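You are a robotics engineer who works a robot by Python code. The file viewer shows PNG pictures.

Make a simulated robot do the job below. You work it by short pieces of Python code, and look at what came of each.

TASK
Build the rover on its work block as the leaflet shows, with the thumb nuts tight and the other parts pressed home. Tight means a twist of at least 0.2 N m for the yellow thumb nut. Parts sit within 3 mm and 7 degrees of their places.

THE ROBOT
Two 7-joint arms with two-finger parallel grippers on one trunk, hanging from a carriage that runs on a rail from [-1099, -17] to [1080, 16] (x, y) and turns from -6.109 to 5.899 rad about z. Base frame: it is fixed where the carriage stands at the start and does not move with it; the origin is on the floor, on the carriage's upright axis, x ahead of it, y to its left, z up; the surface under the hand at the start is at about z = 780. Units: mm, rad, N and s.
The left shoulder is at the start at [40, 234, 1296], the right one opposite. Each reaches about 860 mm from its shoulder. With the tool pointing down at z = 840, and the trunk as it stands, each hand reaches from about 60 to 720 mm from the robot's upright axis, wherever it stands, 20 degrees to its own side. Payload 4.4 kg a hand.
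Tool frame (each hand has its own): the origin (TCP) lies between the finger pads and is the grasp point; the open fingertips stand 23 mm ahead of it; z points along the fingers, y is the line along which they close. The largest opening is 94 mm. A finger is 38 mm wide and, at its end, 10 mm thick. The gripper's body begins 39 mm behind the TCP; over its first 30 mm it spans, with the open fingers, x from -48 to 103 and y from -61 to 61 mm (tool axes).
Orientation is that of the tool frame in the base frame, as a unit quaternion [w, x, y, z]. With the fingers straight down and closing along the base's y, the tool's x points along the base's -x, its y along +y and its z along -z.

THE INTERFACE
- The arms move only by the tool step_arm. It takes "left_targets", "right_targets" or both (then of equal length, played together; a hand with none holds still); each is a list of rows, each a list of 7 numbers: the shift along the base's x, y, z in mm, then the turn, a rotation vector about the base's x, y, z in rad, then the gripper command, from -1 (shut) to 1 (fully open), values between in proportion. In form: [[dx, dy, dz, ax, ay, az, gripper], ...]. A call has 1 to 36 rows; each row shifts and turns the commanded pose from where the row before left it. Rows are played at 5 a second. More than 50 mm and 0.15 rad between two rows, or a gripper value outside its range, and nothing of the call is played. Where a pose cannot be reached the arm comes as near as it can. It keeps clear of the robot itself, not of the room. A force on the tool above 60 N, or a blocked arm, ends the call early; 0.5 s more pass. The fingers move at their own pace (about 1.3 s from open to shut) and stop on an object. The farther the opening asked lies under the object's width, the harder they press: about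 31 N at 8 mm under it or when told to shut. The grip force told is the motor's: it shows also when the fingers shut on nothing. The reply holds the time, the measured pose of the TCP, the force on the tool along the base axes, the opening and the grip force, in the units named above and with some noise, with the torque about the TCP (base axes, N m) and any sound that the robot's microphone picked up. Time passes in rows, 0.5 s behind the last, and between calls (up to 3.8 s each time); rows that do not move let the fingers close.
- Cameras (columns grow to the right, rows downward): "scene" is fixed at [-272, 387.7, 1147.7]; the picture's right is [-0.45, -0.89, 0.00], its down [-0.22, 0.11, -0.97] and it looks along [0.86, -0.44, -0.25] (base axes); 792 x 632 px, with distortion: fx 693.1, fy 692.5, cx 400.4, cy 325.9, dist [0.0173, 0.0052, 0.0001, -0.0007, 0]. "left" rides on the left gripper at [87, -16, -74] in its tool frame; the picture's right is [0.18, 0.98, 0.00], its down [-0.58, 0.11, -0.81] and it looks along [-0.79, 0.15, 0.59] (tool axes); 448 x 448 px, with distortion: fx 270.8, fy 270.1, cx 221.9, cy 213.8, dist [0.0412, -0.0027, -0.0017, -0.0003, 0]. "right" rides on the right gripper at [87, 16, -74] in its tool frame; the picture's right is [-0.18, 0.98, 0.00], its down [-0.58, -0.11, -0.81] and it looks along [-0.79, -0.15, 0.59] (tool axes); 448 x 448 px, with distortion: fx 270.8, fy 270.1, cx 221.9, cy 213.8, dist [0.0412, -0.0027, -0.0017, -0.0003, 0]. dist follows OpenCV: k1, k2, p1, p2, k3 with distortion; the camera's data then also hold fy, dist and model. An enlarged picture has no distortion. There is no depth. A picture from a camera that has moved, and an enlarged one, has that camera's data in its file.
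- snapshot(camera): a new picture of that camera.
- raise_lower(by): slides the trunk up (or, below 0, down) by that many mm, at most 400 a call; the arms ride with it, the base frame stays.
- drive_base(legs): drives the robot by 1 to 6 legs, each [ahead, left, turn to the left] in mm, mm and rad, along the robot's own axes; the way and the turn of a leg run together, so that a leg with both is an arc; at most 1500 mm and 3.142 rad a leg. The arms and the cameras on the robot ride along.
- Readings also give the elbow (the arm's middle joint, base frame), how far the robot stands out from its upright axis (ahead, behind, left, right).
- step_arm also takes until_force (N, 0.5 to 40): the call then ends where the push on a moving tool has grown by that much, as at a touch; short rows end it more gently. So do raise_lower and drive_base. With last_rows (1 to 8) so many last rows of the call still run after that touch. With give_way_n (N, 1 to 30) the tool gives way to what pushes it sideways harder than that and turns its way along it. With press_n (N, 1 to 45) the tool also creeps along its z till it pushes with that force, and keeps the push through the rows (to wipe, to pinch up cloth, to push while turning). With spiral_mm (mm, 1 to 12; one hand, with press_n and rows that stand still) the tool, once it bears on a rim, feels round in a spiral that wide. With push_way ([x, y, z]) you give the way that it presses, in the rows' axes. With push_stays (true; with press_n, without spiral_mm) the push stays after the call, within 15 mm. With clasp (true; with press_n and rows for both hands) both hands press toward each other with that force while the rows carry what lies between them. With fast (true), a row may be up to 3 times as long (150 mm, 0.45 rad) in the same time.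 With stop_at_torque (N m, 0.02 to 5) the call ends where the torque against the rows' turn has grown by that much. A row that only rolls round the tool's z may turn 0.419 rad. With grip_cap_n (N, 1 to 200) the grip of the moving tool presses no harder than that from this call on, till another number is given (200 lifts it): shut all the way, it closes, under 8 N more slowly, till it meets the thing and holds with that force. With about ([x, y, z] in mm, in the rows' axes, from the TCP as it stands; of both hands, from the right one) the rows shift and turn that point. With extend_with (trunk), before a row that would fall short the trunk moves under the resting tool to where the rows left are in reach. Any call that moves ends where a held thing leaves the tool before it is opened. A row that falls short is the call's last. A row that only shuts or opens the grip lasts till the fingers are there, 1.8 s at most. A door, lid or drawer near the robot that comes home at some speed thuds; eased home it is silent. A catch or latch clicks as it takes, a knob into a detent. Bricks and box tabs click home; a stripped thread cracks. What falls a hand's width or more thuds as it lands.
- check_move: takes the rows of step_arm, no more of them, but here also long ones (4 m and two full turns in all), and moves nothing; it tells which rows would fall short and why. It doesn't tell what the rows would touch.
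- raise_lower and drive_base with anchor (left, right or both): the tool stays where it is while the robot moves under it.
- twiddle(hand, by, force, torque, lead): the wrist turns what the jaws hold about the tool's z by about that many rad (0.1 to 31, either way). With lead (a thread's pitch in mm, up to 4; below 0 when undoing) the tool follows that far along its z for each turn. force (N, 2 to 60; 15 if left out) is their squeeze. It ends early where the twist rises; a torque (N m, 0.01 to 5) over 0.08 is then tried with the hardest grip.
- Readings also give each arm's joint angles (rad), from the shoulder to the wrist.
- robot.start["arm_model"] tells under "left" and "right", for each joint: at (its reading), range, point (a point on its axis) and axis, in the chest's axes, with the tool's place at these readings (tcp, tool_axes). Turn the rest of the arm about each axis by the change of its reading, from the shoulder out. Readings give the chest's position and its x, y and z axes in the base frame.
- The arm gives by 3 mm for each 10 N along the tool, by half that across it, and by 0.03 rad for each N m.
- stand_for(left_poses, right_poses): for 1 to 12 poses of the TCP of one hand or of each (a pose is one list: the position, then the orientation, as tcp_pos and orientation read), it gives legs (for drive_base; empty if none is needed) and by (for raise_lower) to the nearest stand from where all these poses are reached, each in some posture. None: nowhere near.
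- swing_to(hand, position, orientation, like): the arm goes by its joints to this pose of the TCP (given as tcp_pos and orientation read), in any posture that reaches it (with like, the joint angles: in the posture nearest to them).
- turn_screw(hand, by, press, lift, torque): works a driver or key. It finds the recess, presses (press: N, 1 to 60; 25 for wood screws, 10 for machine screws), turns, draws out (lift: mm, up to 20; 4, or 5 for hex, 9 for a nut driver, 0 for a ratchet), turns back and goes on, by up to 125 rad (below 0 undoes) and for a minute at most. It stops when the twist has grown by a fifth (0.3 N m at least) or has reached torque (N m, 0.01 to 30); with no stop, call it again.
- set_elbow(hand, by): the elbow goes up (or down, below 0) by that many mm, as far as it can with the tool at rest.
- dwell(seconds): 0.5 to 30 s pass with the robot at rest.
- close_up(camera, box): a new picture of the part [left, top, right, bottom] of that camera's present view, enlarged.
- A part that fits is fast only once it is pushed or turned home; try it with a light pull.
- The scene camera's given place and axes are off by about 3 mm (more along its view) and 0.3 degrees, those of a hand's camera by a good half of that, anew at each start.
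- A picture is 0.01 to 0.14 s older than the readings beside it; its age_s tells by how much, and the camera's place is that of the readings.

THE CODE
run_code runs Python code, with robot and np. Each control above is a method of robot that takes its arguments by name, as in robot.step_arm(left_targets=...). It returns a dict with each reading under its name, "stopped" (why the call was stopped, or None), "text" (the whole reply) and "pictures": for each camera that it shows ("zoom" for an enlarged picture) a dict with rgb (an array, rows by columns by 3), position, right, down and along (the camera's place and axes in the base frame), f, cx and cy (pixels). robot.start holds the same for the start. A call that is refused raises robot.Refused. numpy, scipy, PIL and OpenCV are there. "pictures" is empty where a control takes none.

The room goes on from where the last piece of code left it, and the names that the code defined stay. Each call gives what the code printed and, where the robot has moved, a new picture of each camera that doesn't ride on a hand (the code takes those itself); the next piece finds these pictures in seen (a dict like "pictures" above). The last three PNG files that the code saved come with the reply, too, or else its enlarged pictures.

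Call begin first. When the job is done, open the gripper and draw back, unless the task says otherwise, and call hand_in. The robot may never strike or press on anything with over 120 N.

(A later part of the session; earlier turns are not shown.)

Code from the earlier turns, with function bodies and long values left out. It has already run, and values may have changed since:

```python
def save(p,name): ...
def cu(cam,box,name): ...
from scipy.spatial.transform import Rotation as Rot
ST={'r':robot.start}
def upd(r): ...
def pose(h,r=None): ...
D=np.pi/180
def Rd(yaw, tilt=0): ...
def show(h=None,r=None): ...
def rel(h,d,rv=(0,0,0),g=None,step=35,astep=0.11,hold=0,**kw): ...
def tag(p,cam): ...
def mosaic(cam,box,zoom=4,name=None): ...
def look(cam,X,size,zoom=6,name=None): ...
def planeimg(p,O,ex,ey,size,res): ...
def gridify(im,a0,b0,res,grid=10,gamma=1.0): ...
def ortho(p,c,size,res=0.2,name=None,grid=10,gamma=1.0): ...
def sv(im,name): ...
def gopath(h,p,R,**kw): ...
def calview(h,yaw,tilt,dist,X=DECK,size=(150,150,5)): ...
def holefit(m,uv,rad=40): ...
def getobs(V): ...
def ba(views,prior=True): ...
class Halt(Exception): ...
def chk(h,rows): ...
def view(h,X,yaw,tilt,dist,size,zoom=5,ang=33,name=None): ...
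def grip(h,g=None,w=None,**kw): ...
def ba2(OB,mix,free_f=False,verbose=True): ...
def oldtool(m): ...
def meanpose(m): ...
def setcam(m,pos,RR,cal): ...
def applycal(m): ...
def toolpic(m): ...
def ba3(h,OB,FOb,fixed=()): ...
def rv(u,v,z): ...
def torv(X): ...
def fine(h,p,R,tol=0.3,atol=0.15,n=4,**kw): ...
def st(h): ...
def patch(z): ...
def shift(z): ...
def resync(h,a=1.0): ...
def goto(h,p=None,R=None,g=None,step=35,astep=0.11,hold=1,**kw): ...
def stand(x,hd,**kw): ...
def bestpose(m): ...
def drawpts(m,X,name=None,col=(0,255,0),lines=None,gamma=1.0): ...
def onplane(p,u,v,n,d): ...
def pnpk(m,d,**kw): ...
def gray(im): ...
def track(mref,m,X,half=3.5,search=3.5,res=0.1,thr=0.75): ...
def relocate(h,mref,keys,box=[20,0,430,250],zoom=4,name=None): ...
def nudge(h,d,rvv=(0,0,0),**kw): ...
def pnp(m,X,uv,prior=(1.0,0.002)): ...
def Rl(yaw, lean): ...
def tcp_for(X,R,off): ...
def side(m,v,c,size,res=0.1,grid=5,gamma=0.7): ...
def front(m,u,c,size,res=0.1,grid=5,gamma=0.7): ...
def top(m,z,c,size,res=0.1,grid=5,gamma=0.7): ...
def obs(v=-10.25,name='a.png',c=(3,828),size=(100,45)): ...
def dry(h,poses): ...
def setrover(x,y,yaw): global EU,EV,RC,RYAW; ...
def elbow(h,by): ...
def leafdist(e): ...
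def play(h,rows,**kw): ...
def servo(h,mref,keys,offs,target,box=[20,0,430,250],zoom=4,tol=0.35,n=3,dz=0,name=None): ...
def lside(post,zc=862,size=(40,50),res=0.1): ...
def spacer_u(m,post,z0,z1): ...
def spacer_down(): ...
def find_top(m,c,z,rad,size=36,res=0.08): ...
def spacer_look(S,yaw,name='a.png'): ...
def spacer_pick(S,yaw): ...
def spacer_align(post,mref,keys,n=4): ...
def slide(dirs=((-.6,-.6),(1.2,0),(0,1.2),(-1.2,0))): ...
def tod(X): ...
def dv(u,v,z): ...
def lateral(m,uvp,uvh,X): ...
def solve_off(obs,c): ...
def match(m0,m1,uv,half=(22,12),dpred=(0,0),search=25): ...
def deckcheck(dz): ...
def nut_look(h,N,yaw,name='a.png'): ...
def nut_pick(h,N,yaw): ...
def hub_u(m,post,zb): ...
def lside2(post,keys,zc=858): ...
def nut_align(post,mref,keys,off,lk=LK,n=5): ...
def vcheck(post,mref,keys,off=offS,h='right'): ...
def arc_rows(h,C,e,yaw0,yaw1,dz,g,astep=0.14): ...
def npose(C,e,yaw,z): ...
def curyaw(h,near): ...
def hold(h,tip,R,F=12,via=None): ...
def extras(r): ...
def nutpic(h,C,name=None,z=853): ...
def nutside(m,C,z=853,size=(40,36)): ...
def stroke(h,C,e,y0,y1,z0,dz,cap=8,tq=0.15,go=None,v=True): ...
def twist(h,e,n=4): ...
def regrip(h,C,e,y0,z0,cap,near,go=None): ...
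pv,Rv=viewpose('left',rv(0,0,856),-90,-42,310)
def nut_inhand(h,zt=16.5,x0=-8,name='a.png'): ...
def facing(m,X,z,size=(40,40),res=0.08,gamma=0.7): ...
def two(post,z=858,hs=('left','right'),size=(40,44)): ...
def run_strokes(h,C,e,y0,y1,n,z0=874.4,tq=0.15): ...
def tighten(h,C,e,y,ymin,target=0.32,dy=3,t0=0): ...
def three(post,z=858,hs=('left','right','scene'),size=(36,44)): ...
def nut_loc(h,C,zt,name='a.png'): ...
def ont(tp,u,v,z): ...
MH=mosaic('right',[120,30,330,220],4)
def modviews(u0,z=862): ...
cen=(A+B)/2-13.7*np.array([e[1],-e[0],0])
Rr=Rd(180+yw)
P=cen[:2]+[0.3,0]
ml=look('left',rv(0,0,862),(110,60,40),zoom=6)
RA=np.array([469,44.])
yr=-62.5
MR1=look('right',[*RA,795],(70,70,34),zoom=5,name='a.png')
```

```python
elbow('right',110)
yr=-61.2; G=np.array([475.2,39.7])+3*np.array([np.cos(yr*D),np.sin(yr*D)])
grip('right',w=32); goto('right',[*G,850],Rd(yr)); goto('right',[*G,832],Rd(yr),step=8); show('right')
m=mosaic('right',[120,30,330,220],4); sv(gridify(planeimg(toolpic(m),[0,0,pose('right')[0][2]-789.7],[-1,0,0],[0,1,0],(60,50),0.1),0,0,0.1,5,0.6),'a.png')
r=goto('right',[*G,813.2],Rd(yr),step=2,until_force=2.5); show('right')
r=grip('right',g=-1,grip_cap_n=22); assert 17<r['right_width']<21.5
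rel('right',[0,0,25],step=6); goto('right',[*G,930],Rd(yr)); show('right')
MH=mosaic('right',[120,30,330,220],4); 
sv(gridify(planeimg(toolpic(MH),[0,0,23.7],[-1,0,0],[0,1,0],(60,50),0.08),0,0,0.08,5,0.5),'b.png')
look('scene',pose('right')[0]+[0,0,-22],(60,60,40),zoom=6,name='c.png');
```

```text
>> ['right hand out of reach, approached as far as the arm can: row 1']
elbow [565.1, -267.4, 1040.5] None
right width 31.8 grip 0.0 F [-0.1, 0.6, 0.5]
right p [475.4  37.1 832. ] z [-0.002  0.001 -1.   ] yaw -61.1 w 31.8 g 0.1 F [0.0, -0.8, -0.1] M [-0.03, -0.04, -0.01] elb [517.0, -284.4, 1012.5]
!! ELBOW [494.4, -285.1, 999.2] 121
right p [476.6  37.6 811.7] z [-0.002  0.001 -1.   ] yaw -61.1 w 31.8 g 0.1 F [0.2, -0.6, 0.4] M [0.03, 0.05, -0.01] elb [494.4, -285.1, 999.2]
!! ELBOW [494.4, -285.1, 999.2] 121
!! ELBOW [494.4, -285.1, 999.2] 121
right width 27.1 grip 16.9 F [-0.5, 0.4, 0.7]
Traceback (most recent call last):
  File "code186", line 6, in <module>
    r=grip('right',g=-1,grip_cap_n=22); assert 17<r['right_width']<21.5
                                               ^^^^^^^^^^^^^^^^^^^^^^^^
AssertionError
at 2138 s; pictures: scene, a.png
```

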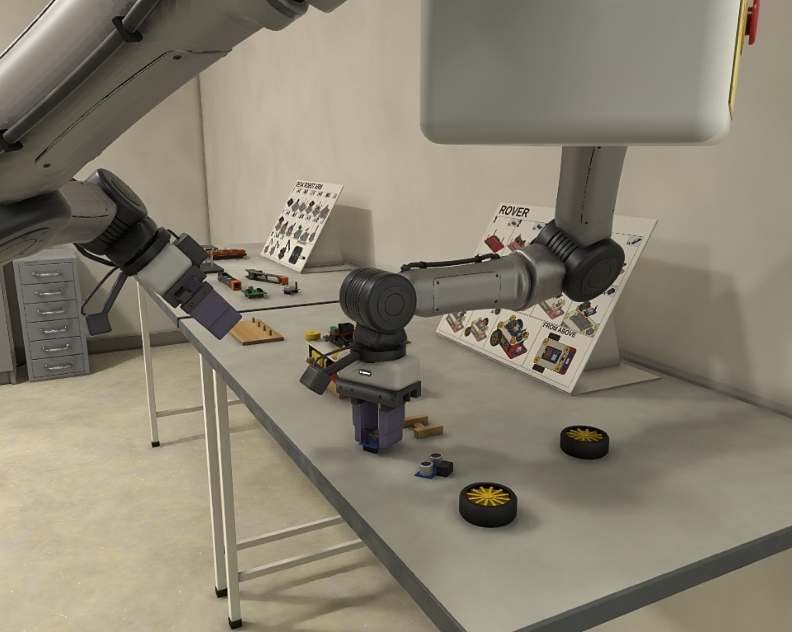

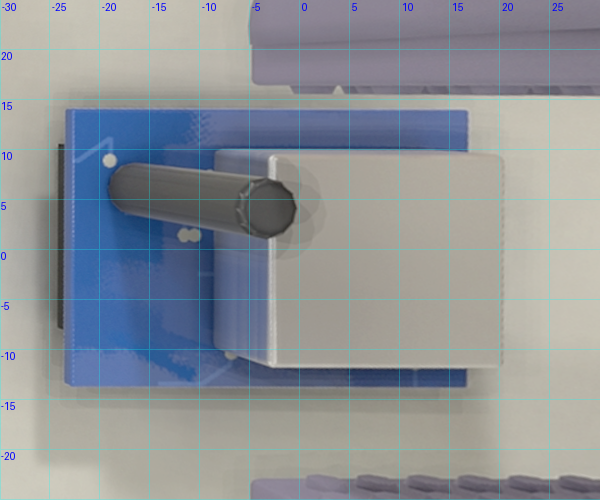

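```python
grip('right',w=33); rel('right',[0,0,2.2],hold=1); show('right')
r=grip('right',g=-1,grip_cap_n=22); assert 17<r['right_width']<21.5
rel('right',[0,0,25],step=6); goto('right',[*G,930],Rd(yr)); show('right')
MH=mosaic('right',[120,30,330,220],4); 
sv(gridify(planeimg(toolpic(MH),[0,0,24.2],[-1,0,0],[0,1,0],(60,50),0.08),0,0,0.08,5,0.5),'b.png')
look('scene',pose('right')[0]+[0,0,-22],(60,60,40),zoom=6,name='c.png');
```

```text
!! ELBOW [494.4, -285.1, 999.2] 121
!! ELBOW [494.4, -285.1, 999.2] 121
right width 33.2 grip 0.1 F [0.9, 0.2, 0.1]
!! ELBOW [494.4, -285.1, 999.2] 121
right p [477.9  37.9 813.2] z [-0.002  0.001 -1.   ] yaw -61.1 w 33.2 g 0.0 F [-0.1, -0.1, -0.2] M [0.0, -0.04, 0.01] elb [494.4, -285.1, 999.2]
!! ELBOW [494.4, -285.1, 999.2] 121
!! ELBOW [494.4, -285.1, 999.2] 121
right width 18.8 grip 20.2 F [0.5, 1.2, -0.7]
!! ELBOW [502.2, -285.7, 1001.5] 120
right p [477.4  35.4 930.8] z [-0.002  0.001 -1.   ] yaw -61.1 w 18.8 g 20.8 F [0.9, -0.9, -0.4] M [0.01, 0.02, 0.03] elb [524.1, -274.6, 1013.7]
at 2144 s; pictures: scene, b.png, c.png
```

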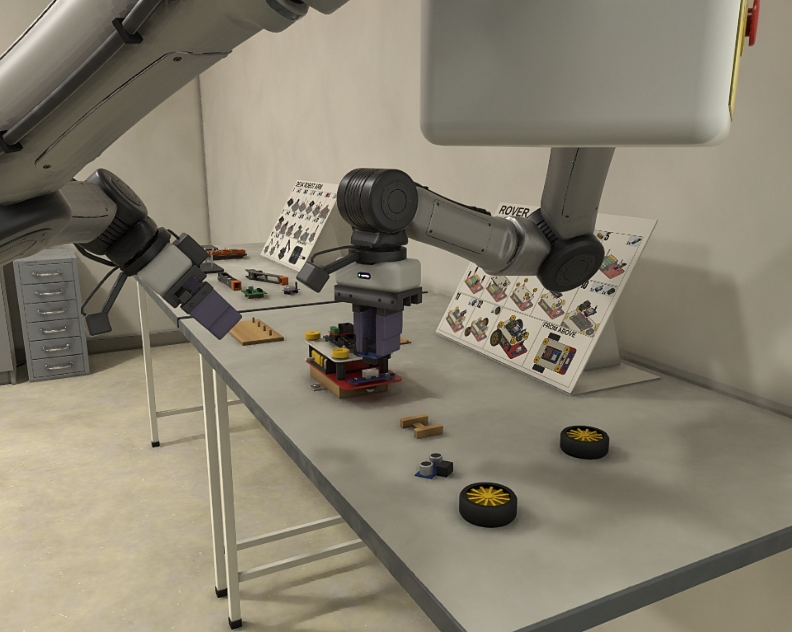

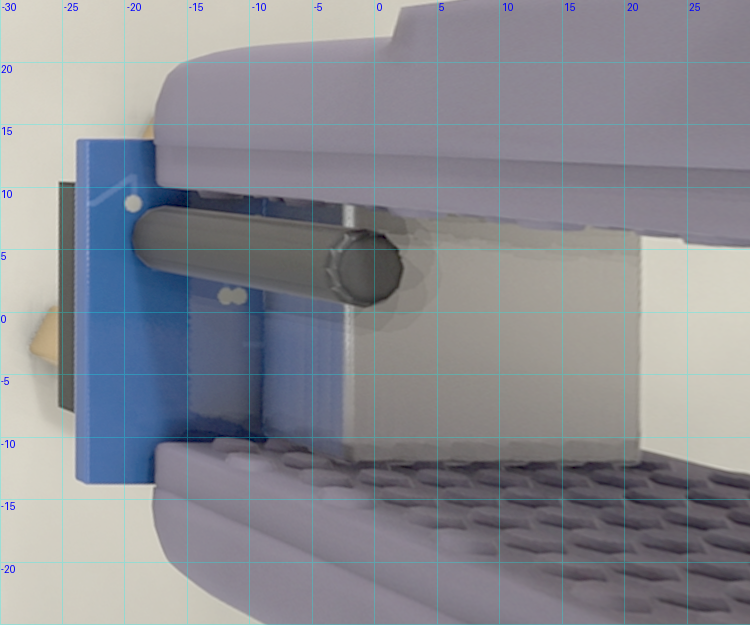

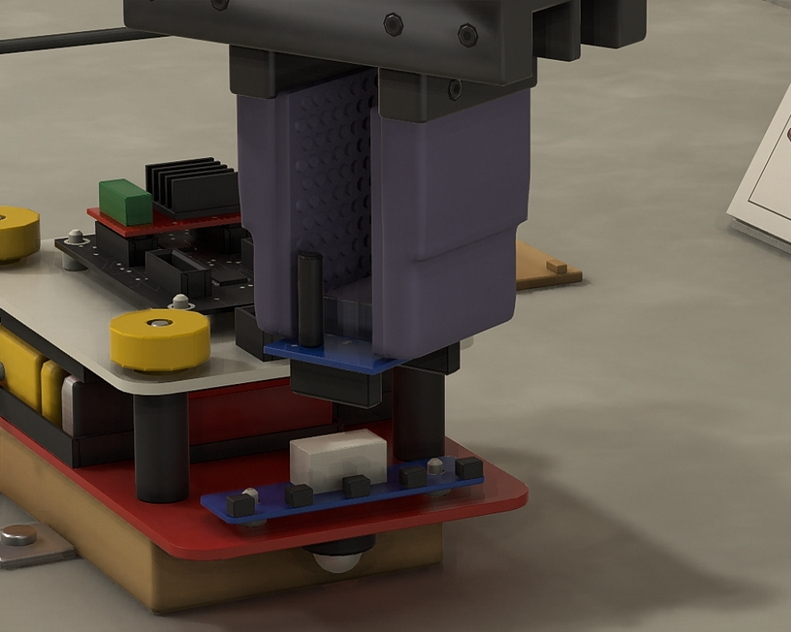

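```python
goto('right',[510,10,950],Rd(0)); show('right'); elbow('right',120)
goto('right',[550,-20,950],Rd(90.7)); show('right')
if ST['r']['right_elbow'][2]<1190: elbow('right',1220-ST['r']['right_elbow'][2])
show('right')
```

```text
right p [508.9  10.7 950.9] z [-0.002  0.002 -1.   ] yaw -0.1 w 18.8 g 20.6 F [-0.1, -0.5, -0.2] M [0.02, 0.02, -0.04] elb [589.6, -304.8, 1082.4]
elbow [675.3, -255.4, 1204.4] None
right p [550.  -19.6 951.6] z [-0.003 -0.    -1.   ] yaw 90.9 w 18.8 g 20.5 F [0.6, 0.4, -0.3] M [-0.03, 0.02, -0.01] elb [678.3, -284.3, 1260.3]
right p [550.  -19.6 951.6] z [-0.003 -0.    -1.   ] yaw 90.9 w 18.8 g 20.5 F [0.6, 0.4, -0.3] M [-0.03, 0.02, -0.01] elb [678.3, -284.3, 1260.3]
at 2152 s; pictures: scene
```

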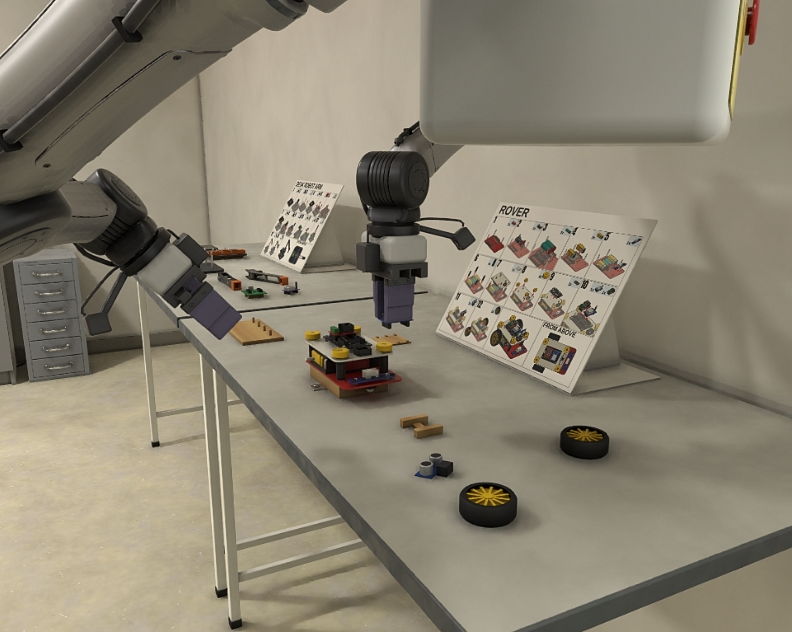

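```python
stand(300,0.66); goto('left',pv+[0,0,-3],Rv)
setrover(730.6,-25.7,0.7)
Rr=Rd(90.7); offR=np.array([2.9,0,33.9])
goto('right',tcp_for(rv(-17.8,0,905),Rr,offR),Rr); goto('right',tcp_for(rv(-17.8,0,880),Rr,offR),Rr,step=10); goto('right',tcp_for(rv(-17.8,0,865),Rr,offR),Rr,step=4,until_force=3); show()
def modviews2(u0,z=862):
    m=mosaic('right',[120,30,330,220],4)
    a=side(m,-16,(u0,z),(44,34),0.08,grid=2,gamma=0.5)
    ml=look('left',rv(u0,0,z),(60,50,36),zoom=6); b=side(ml,16,(u0,z),(56,34),0.08,grid=2,gamma=0.5)
    sv(np.hstack([a,b]),'a.png')
    ms=look('scene',rv(u0,0,z),(40,50,30),zoom=6); sv(front(ms,u0-10,(0,z),(60,34),0.08,grid=2,gamma=0.5),'b.png'); return m,ml,ms
m,ml,ms=modviews2(-17.8); save(m,'c.png')
```

```text
stand [298.6, 3.3, 0.665] None
left p [724.2 162.5 937.7] z [-0.004 -0.672 -0.741] yaw -90.2 w 93.9 g 0.0 F [0.1, 1.1, 0.8] M [-0.02, 0.0, 0.0] elb [430.5, 409.4, 1105.2]
right p [713.6 -22.8 899.8] z [-0.003 -0.    -1.   ] yaw 90.6 w 18.8 g 20.8 F [0.7, -0.1, -0.2] M [0.02, -0.03, 0.01] elb [819.6, -277.2, 1240.6]
at 2158 s; pictures: scene, a.png, b.png, c.png
```

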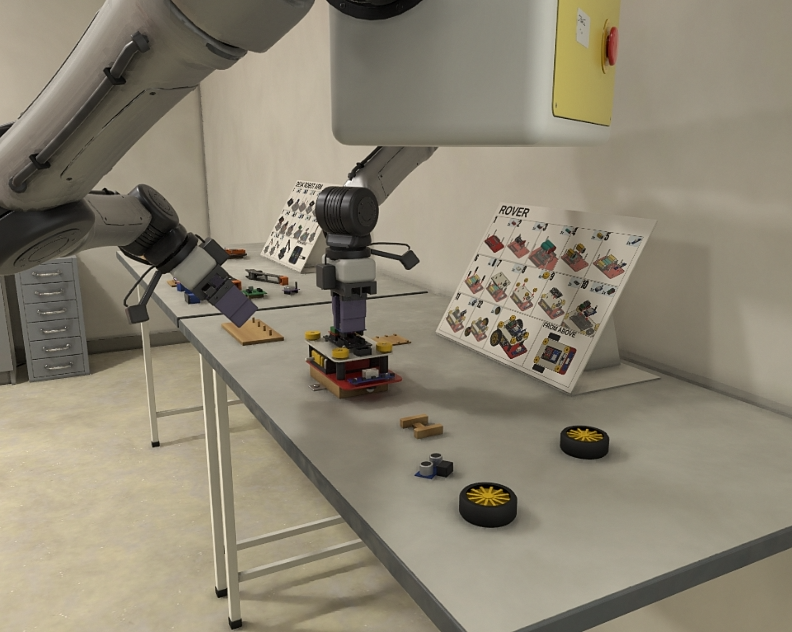

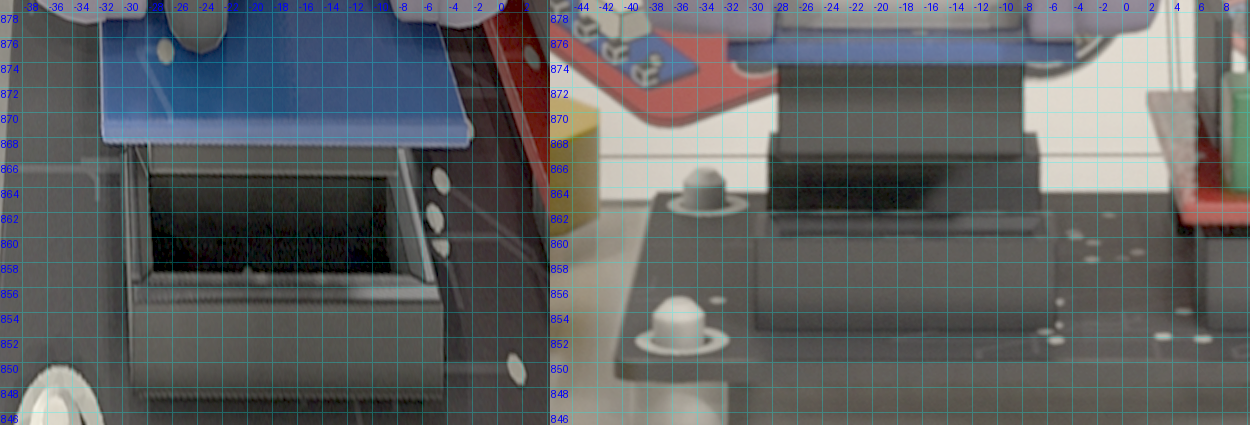

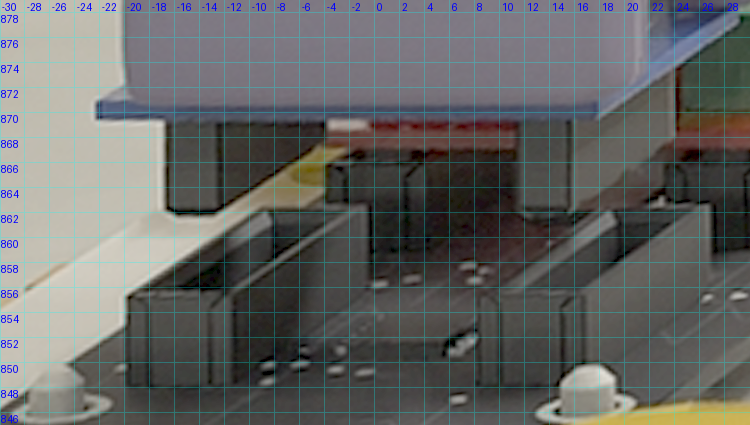

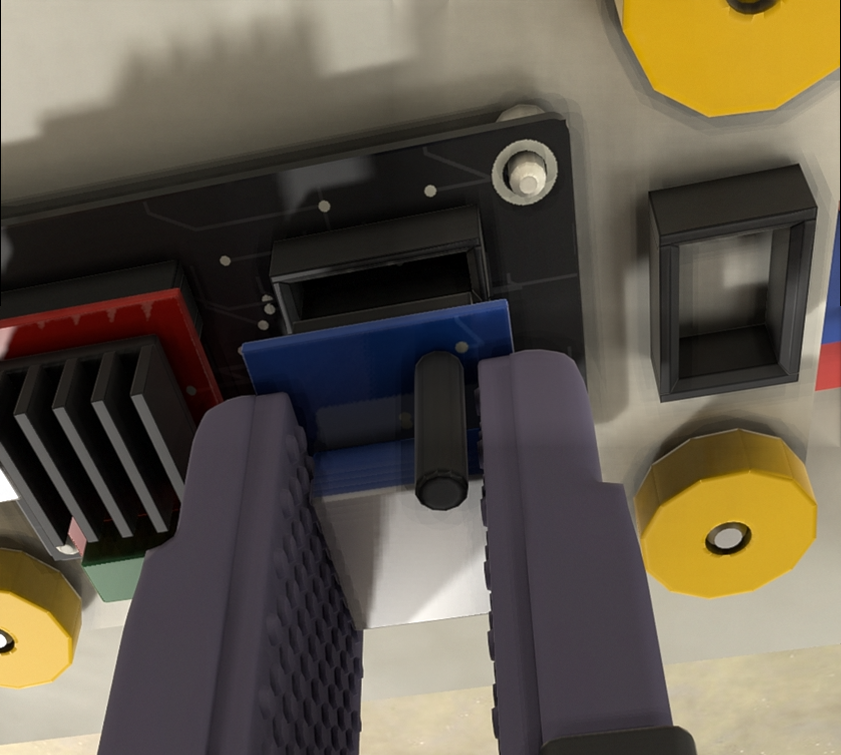

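```python
nudge('right',[0.3,0,-3.8]); show('right'); m,ml,ms=modviews2(-17.8)
```

```text
right p [712.9 -22.9 895.5] z [-0.003 -0.    -1.   ] yaw 90.6 w 18.8 g 20.8 F [-0.3, -0.2, -1.4] M [0.0, -0.03, -0.01] elb [821.0, -273.2, 1235.5]
at 2158 s; pictures: scene, a.png, b.png
```

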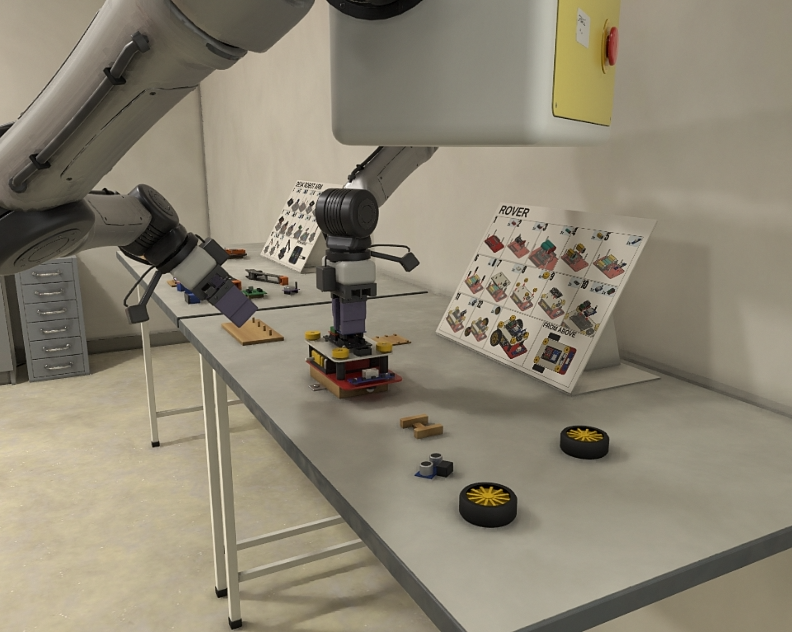

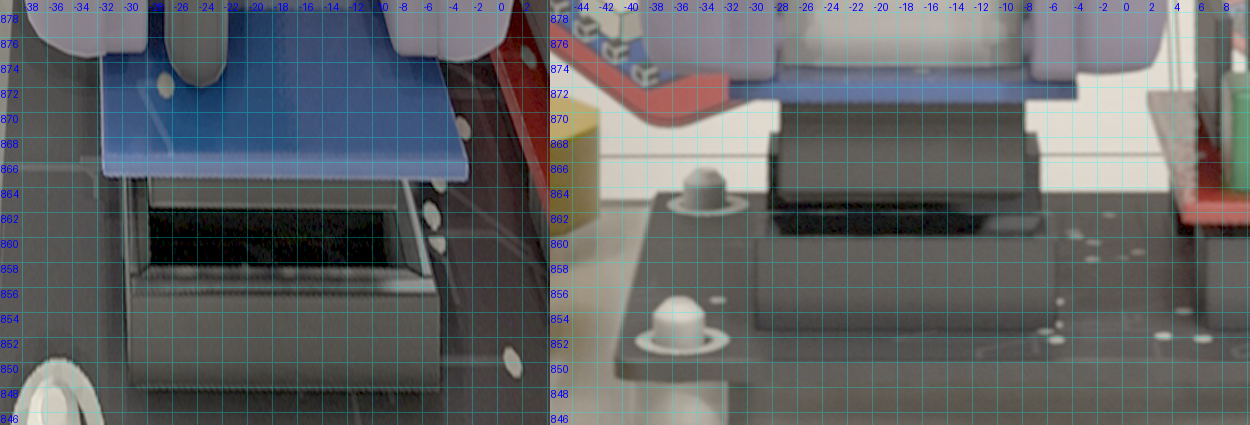

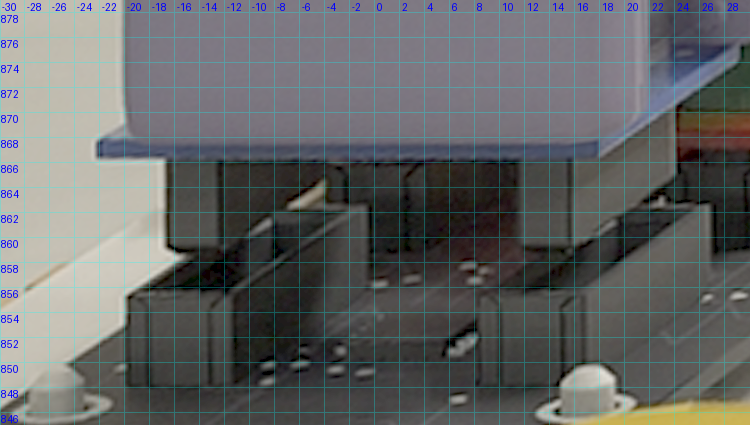

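```python
r=rel('right',[0.1,0,-14.5],step=0.6,until_force=10); show('right'); m,ml,ms=modviews2(-17.8)
```

```text
>> ['heard: snap']
STOPPED: stopped in row 24 (right hand): the force on the tool changed by as much as was asked; the commanded pose now lies on the row's line, as far along as 
right p [712.5 -22.9 885.3] z [ 0. -0. -1.] yaw 90.6 w 18.8 g 20.4 F [1.2, -0.2, 0.0] M [-0.07, -0.07, 0.0] elb [820.9, -270.4, 1231.9]
STOPPED: stopped in row 24 (right hand): the force on the tool changed by as much as was asked; the commanded pose now lies on the row's line, as far along as the tool got
at 2164 s; pictures: scene, a.png, b.png
```

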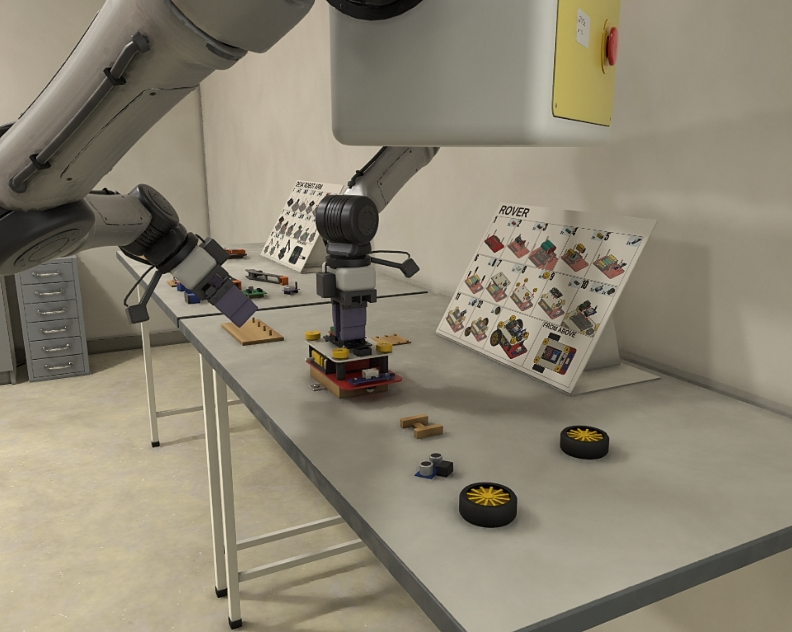

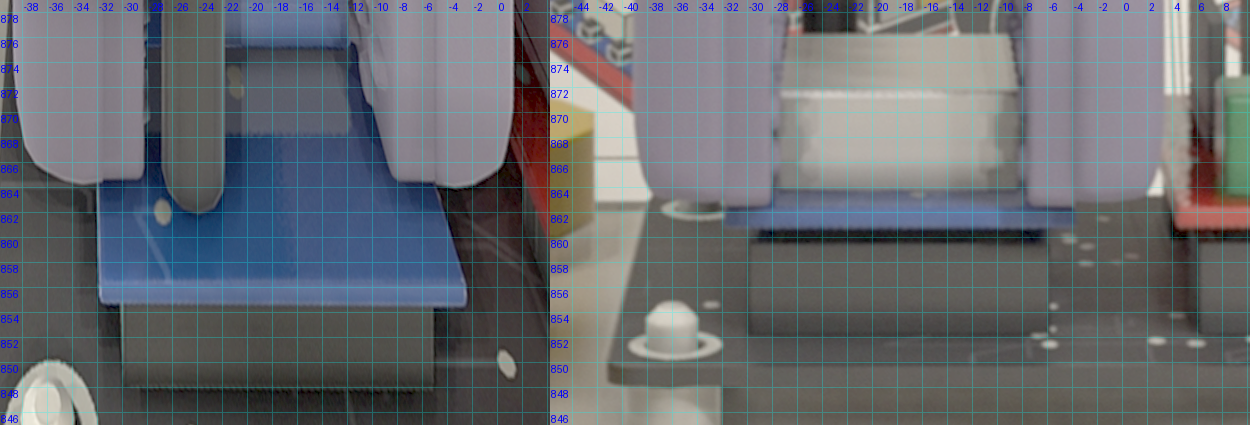

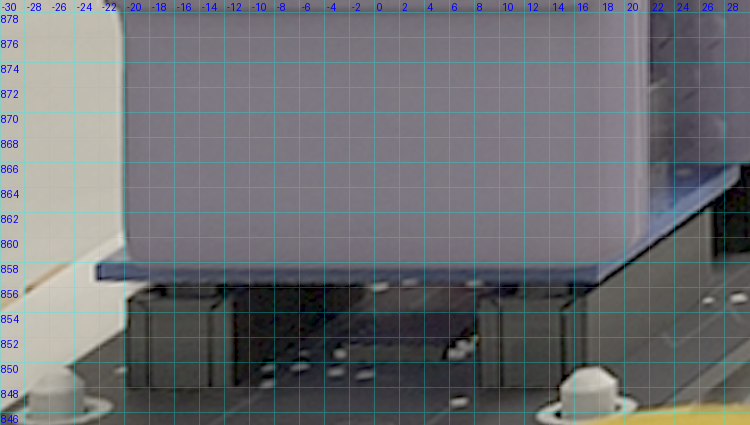

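```python
grip('right',w=23.5); r=rel('right',[0,0,14],step=2,until_force=2); r=rel('right',[0,0,30],step=6); show('right')
goto('right',[715,-30,960],Rr)
ml=look('left',rv(0,0,866),(110,60,50),zoom=6); sv(side(ml,18,(0,865),(110,50),0.08,grid=5),'b.png')
cu('scene',[295,305,415,405],'a.png')
look('scene',[377,13,790],(60,60,30),zoom=6,name='c.png');
```

```text
right width 22.9 grip 0.0 F [-0.6, -0.1, -0.1]
right p [713.3 -23.4 930.1] z [ 0. -0. -1.] yaw 90.6 w 22.9 g 0.1 F [0.4, 0.0, 0.0] M [0.0, 0.0, -0.06] elb [817.4, -289.3, 1249.6]
at 2169 s; pictures: scene, b.png, a.png, c.png
```

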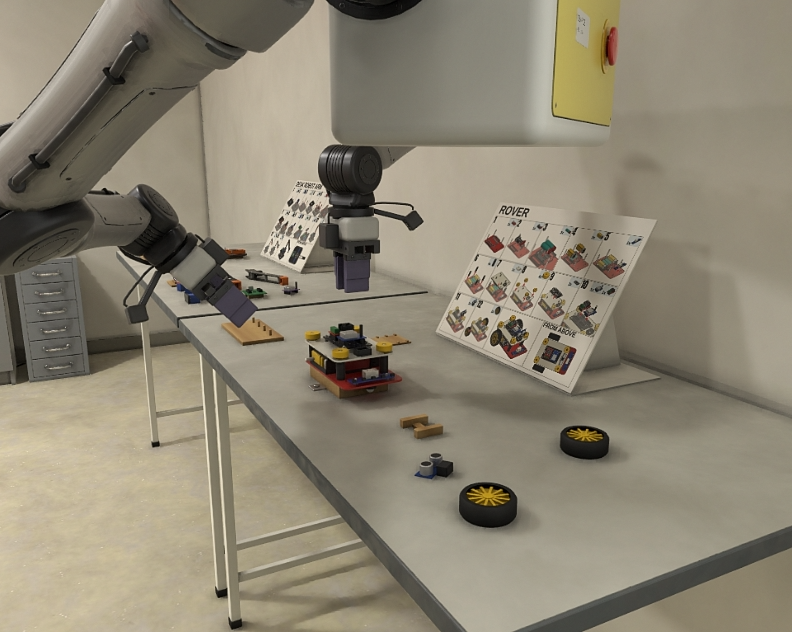

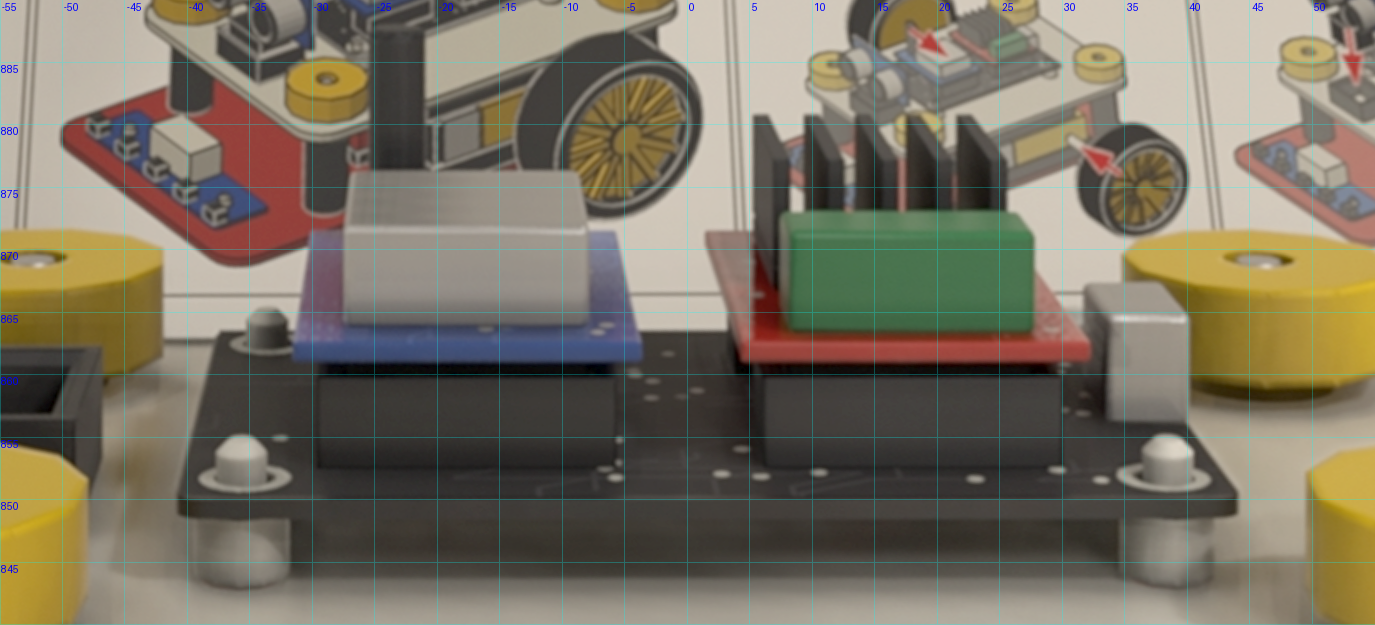

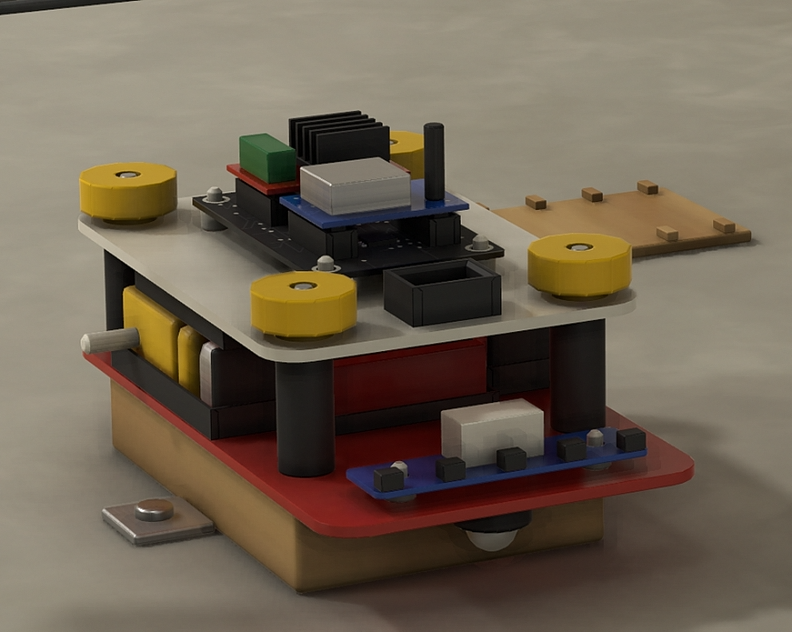

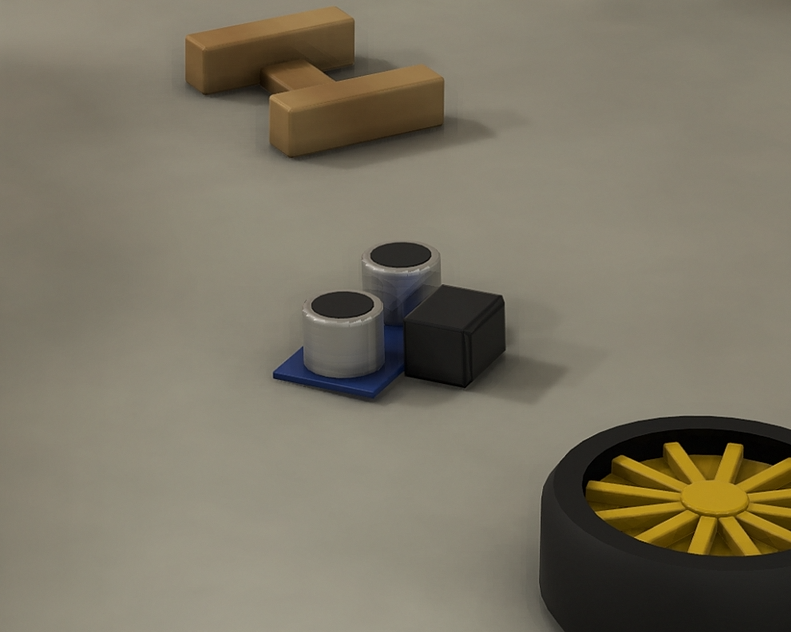

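```python
def P7(p,R):
    q=Rot.from_matrix(R).as_quat(); return [*map(float,p),float(q[3]),*map(float,q[:3])]
Rf=Rd(180.7,90); pf=rv(-54-23,0,881.5); print(pf,Rf.round(2))
for h in ('left','right'):
    r=robot.stand_for(**{h+'_poses':[P7(pf,Rf),P7(pf+[0,0,50],Rf),P7([388,20,806],Rd(215))]}); print(h,r['text'])
print(robot.start['arm_model']['left']); print(robot.start['arm_model']['right']); print(ST['r']['text'])
```

```text
[653.606 -26.641 881.5  ] [[ 0.    0.01  1.  ]
 [ 0.   -1.    0.01]
 [ 1.    0.   -0.  ]]
left legs: [[38.8, -29.3, 0.0]]
by: 0.0
right legs: []
by: 0.0
{'at': [0.95853, 0.66462, -0.88907, 2.06071, 1.24966, -2.0101, 1.15942], 'range': [[-1.15192, 2.96706], [-0.40143, 2.56563], [-2.56563, 2.56563], [0.03491, 2.51327], [-2.86234, 2.86234], [-2.00713, 2.00713], [-3.00197, 3.00197]], 'point': [[40.0, 161.4, 0.0], [40.0, 234.3, 0.0], [112.4, 303.6, -50.8], [304.8, 446.2, -161.9], [371.4, 367.8, -126.5], [451.6, 184.2, -32.4], [451.6, 184.2, -87.4]], 'axis': [[0.0, -1.0, 0.0], [0.5747, 0.0, 0.8184], [-0.6442, -0.6168, 0.4523], [-0.1281, -0.496, -0.8588], [-0.3622, 0.8295, -0.4251], [-0.9165, -0.4001, 0.0002], [0.0003, -0.0001, 1.0]], 'slides': [False, False, False, False, False, False, False], 'tcp': [451.6, 184.2, -194.4], 'tool_axes': [[-1.0, -0.0002, 0.0003], [-0.0002, 1.0, 0.0001], [-0.0003, 0.0001, -1.0]]}
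{'at': [0.91106, 0.71384, -0.80774, 1.99805, 1.21388, -2.0101, 1.01351], 'range': [[-1.15192, 2.96706], [-0.40143, 2.56563], [-2.56563, 2.56563], [0.03491, 2.51327], [-2.86234, 2.86234], [-2.00713, 2.00713], [-3.00197, 3.00197]], 'point': [[40.0, -161.4, 0.0], [40.0, -234.4, 0.0], [107.1, -307.9, -52.0], [288.6, -462.5, -165.5], [365.7, -394.0, -131.1], [471.6, -223.9, -37.0], [471.6, -223.9, -92.0]], 'axis': [[0.0, -1.0, 0.0], [-0.6129, 0.0, -0.7901], [0.5972, -0.6548, -0.4633], [0.0854, -0.5224, 0.8484], [0.4784, 0.7685, 0.425], [0.8488, -0.5288, 0.0008], [0.0005, -0.0007, -1.0]], 'slides': [False, False, False, False, False, False, False], 'tcp': [471.7, -224.0, -199.0], 'tool_axes': [[-1.0, -0.0002, -0.0005], [-0.0002, 1.0, -0.0007], [0.0005, -0.0007, -1.0]]}
time_s: 2169.5
left_tcp_pos: [724.7, 161.8, 936.2]
left_orientation: [0.253, 0.66, 0.659, -0.256]
left_wrist_force: [-0.4, -0.1, 0.6]
left_moment: [-0.02, -0.01, -0.01]
left_width: 93.9
left_grip_force: 0.1
left_joint angles: [0.979, 0.082, -1.424, 1.276, 1.672, -1.169, -1.236]
left_elbow: [430.5, 409.4, 1105.2]
right_tcp_pos: [713.6, -28.7, 960.2]
right_orientation: [0.0, 0.711, -0.703, 0.0]
right_wrist_force: [0.1, 0.4, -0.1]
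right_moment: [-0.01, 0.01, 0.01]
right_width: 22.9
right_grip_force: 0.0
right_joint angles: [1.414, 1.138, -2.096, 2.347, 1.023, -1.164, 0.422]
right_elbow: [814.3, -306.8, 1264.5]
right joints allow a turn about the tool's z of: [2.618, -3.491]
trunk travel left (down, up): [-447.0, 323.0]
robot x, y, heading: [297.0, 1.7, 0.662]
stands out: [568.0, 94.0, 306.0, 637.0]
chest position: [295.5, 5.0, 1309.3]
chest axes: [[0.7889, 0.6145, 0.0001], [-0.6145, 0.7889, 0.0004], [0.0001, -0.0003, 1.0]]
stops so far: 2
at 2169 s; pictures: scene
```

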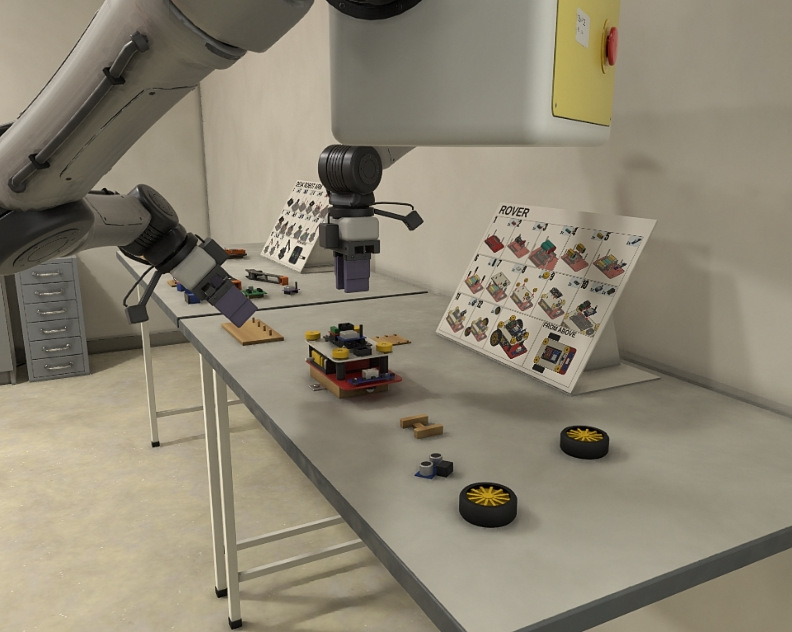

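```python
goto('right',[800,-90,970],Rd(90.7)); grip('right',g=1)
stand(215,0.62)
SO=np.array([380,12.]); ys=-145
dry('left',[([520,120,950],Rd(-110,-15)),([*SO,890],Rd(ys)),([*SO,806],Rd(ys)),([*SO,900],Rd(ys)),([480,0,940],Rd(-170,40)),([600,-27,940],Rd(-179.3,90)),(pf+[0,0,50],Rf),(pf,Rf)])
goto('left',[520,120,950],Rd(-110,-15)); goto('left',[*SO,885],Rd(ys)); upd(robot.dwell(seconds=0.5)); show()
MS1=look('left',[*SO,788],(70,70,20),zoom=5,name='a.png'); ortho(MS1,[*SO,781.7],(70,70),0.08,'b.png',grid=5,gamma=0.6);
```

```text
right width 93.8 grip 0.1 F [0.1, -0.4, -0.3]
stand [212.0, 0.7, 0.622] None
14 every row is in reach
left p [381.1  11.8 883.5] z [ 0.  0. -1.] yaw -145.1 w 93.9 g 0.0 F [0.4, 0.0, -0.6] M [0.02, 0.0, 0.0] elb [399.4, 335.0, 1102.4]
right p [ 714.3 -111.9  968.9] z [ 0.003 -0.    -1.   ] yaw 88.2 w 93.8 g 0.0 F [0.2, -1.0, -0.1] M [0.03, 0.0, -0.02] elb [681.3, -398.2, 1289.2]
at 2179 s; pictures: scene, a.png, b.png
```

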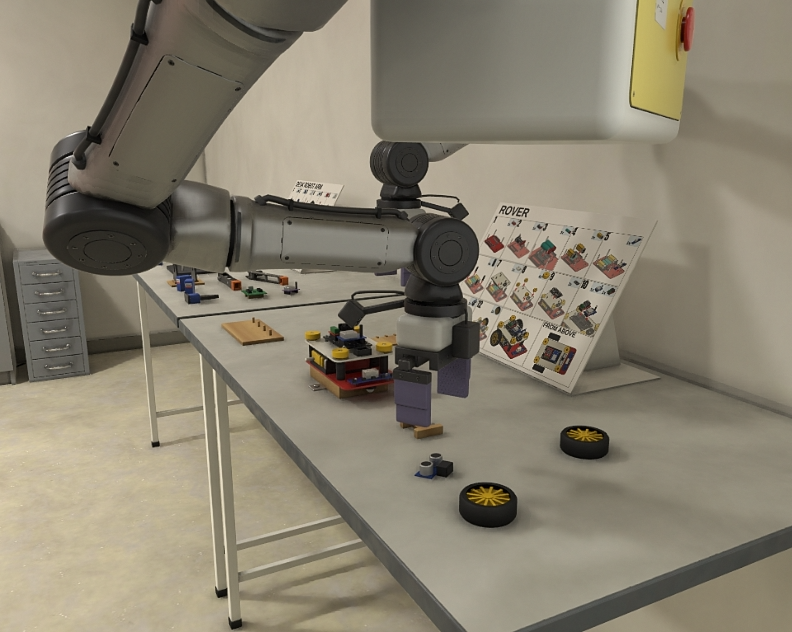

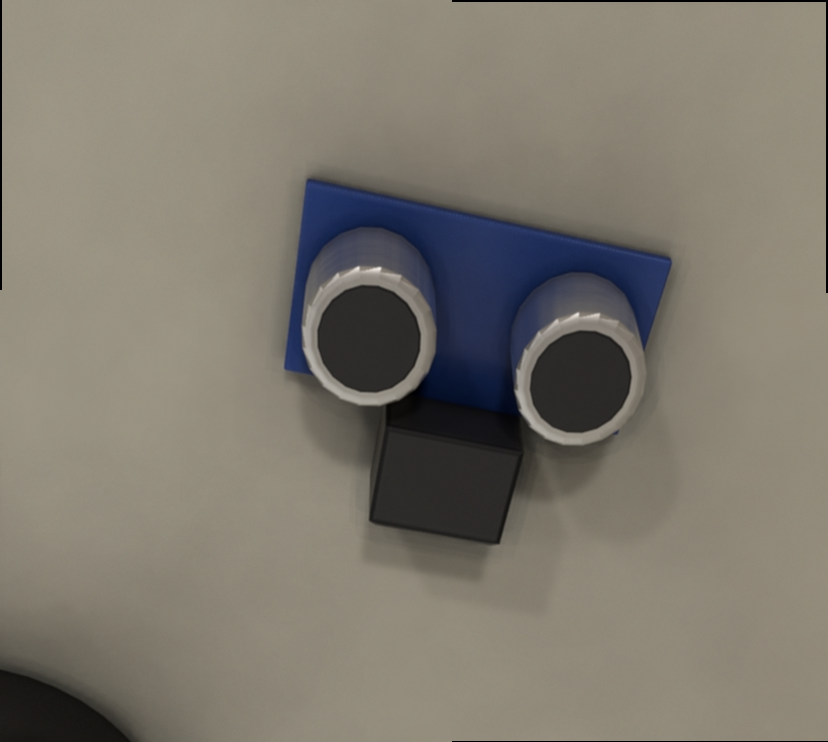

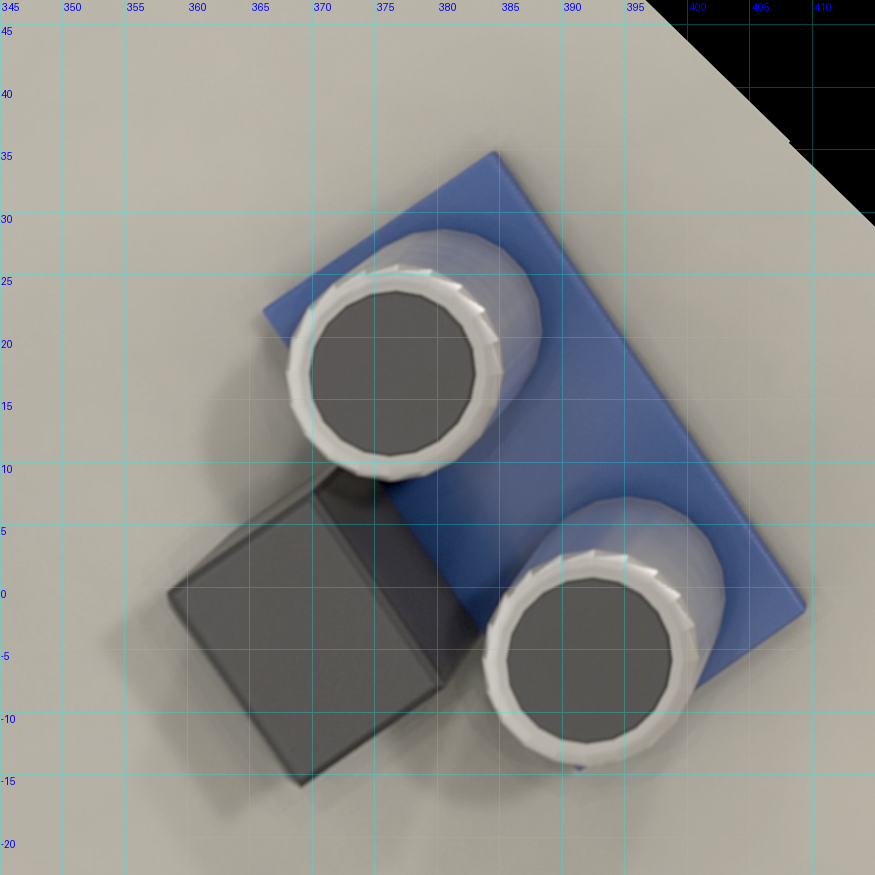

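```python
ys=-145.7; G=np.array([387.8,10.05])+12*np.array([np.cos(34.3*D),np.sin(34.3*D)])
grip('left',w=56); goto('left',[*G,840],Rd(ys)); goto('left',[*G,822],Rd(ys),step=8); show('left')
m=mosaic('left',[100,30,330,240],4); sv(gridify(planeimg(toolpic(m),[-12,0,pose('left')[0][2]-781.7],[-1,0,0],[0,1,0],(70,70),0.1),12,0,0.1,5,0.6),'a.png')
r=goto('left',[*G,800],Rd(ys),step=1.2,until_force=2.5); show('left')
rel('left',[0,0,2.9],hold=1); show('left')
r=grip('left',g=-1,grip_cap_n=28)
```

```text
left width 56.3 grip 0.1 F [-0.7, 0.5, 0.3]
left p [398.8  17.2 822.9] z [ 0.002  0.001 -1.   ] yaw -145.7 w 56.3 g 0.1 F [0.4, 0.4, 0.9] M [0.02, 0.0, 0.0] elb [387.8, 327.0, 1081.6]
STOPPED: stopped in row 18 (left hand): the force on the tool changed by as much as was asked; the commanded pose now lies on the row's line, as far along as t
left p [398.4  17.5 803.3] z [ 0.002  0.001 -1.   ] yaw -145.7 w 56.3 g 0.0 F [-0.6, 0.3, 0.7] M [-0.01, 0.02, 0.0] elb [382.0, 324.2, 1073.3]
STOPPED: stopped in row 18 (left hand): the force on the tool changed by as much as was asked; the commanded pose now lies on the row's line, as far along as the tool got
left p [397.3  17.2 806.9] z [ 0.002  0.001 -1.   ] yaw -145.7 w 56.3 g 0.0 F [0.6, -0.4, 0.0] M [0.0, -0.03, -0.02] elb [382.9, 326.2, 1075.7]
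left width 40.6 grip 30.9 F [0.7, -0.7, -0.6]
at 2189 s; pictures: scene, a.png
```

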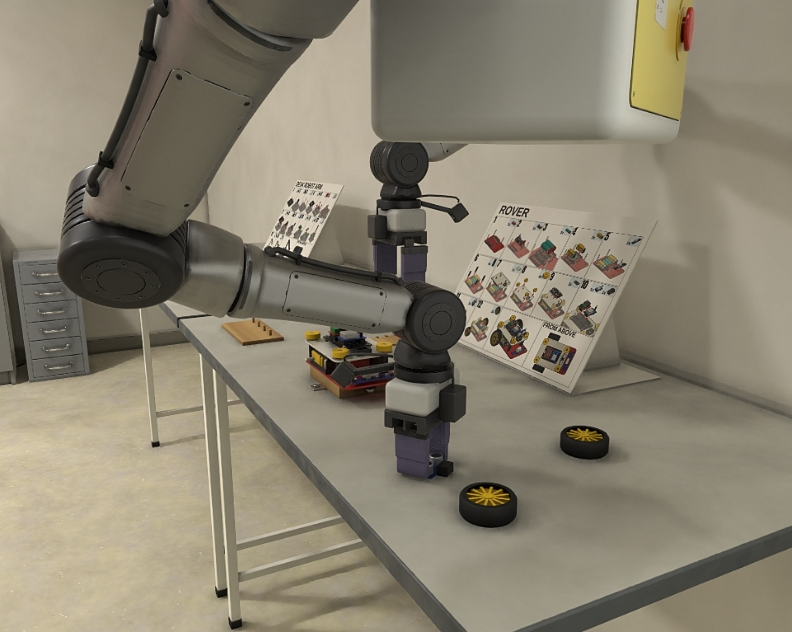

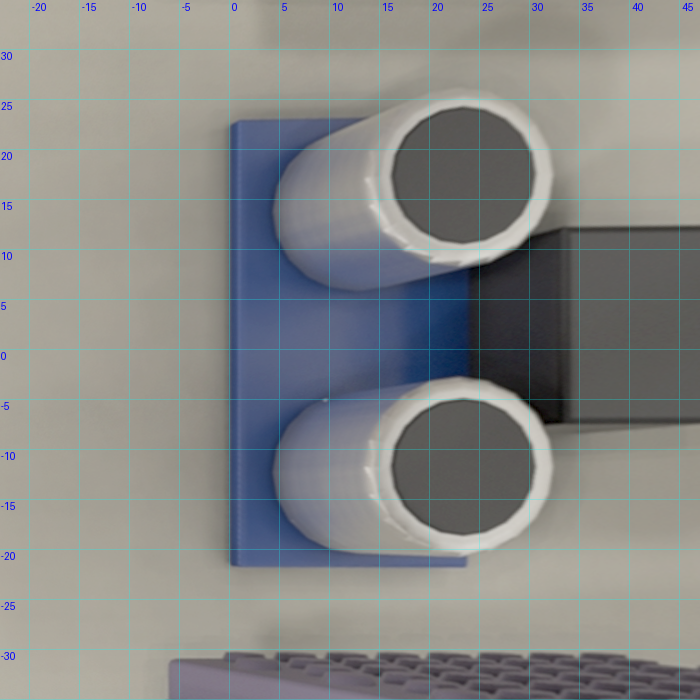

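```python
rel('left',[0,0,25],step=6); goto('left',[*G,900],Rd(ys))
MH0=mosaic('left',[100,60,330,260],4); sv(gridify(planeimg(toolpic(MH0),[-12,0,24.5],[-1,0,0],[0,1,0],(70,60),0.1),12,0,0.1,5,0.6),'a.png')
goto('left',[470,0,940],Rd(-170,40)); show('left')
goto('left',[560,-27,945],Rd(-179.3,90)); show('left')
MH1=mosaic('left',[100,60,330,260],4); sv(gridify(planeimg(toolpic(MH1),[-12,0,24.5],[-1,0,0],[0,1,0],(70,60),0.1),12,0,0.1,5,0.6),'b.png')
look('scene',pose('left')[0]+[15,0,-15],(80,80,70),zoom=6,name='c.png');
```

```text
left p [469.5   0.4 939.7] z [ 0.634  0.108 -0.766] yaw -170.1 w 40.6 g 30.8 F [-0.2, -0.8, 0.6] M [-0.02, 0.01, 0.0] elb [427.9, 298.1, 1126.6]
left p [559.8 -25.5 943.7] z [ 1.     0.013 -0.006] yaw -179.3 w 40.6 g 31.0 F [-0.5, -0.9, 0.9] M [-0.02, -0.01, -0.04] elb [356.4, 282.9, 1037.1]
at 2196 s; pictures: scene, a.png, b.png, c.png
```

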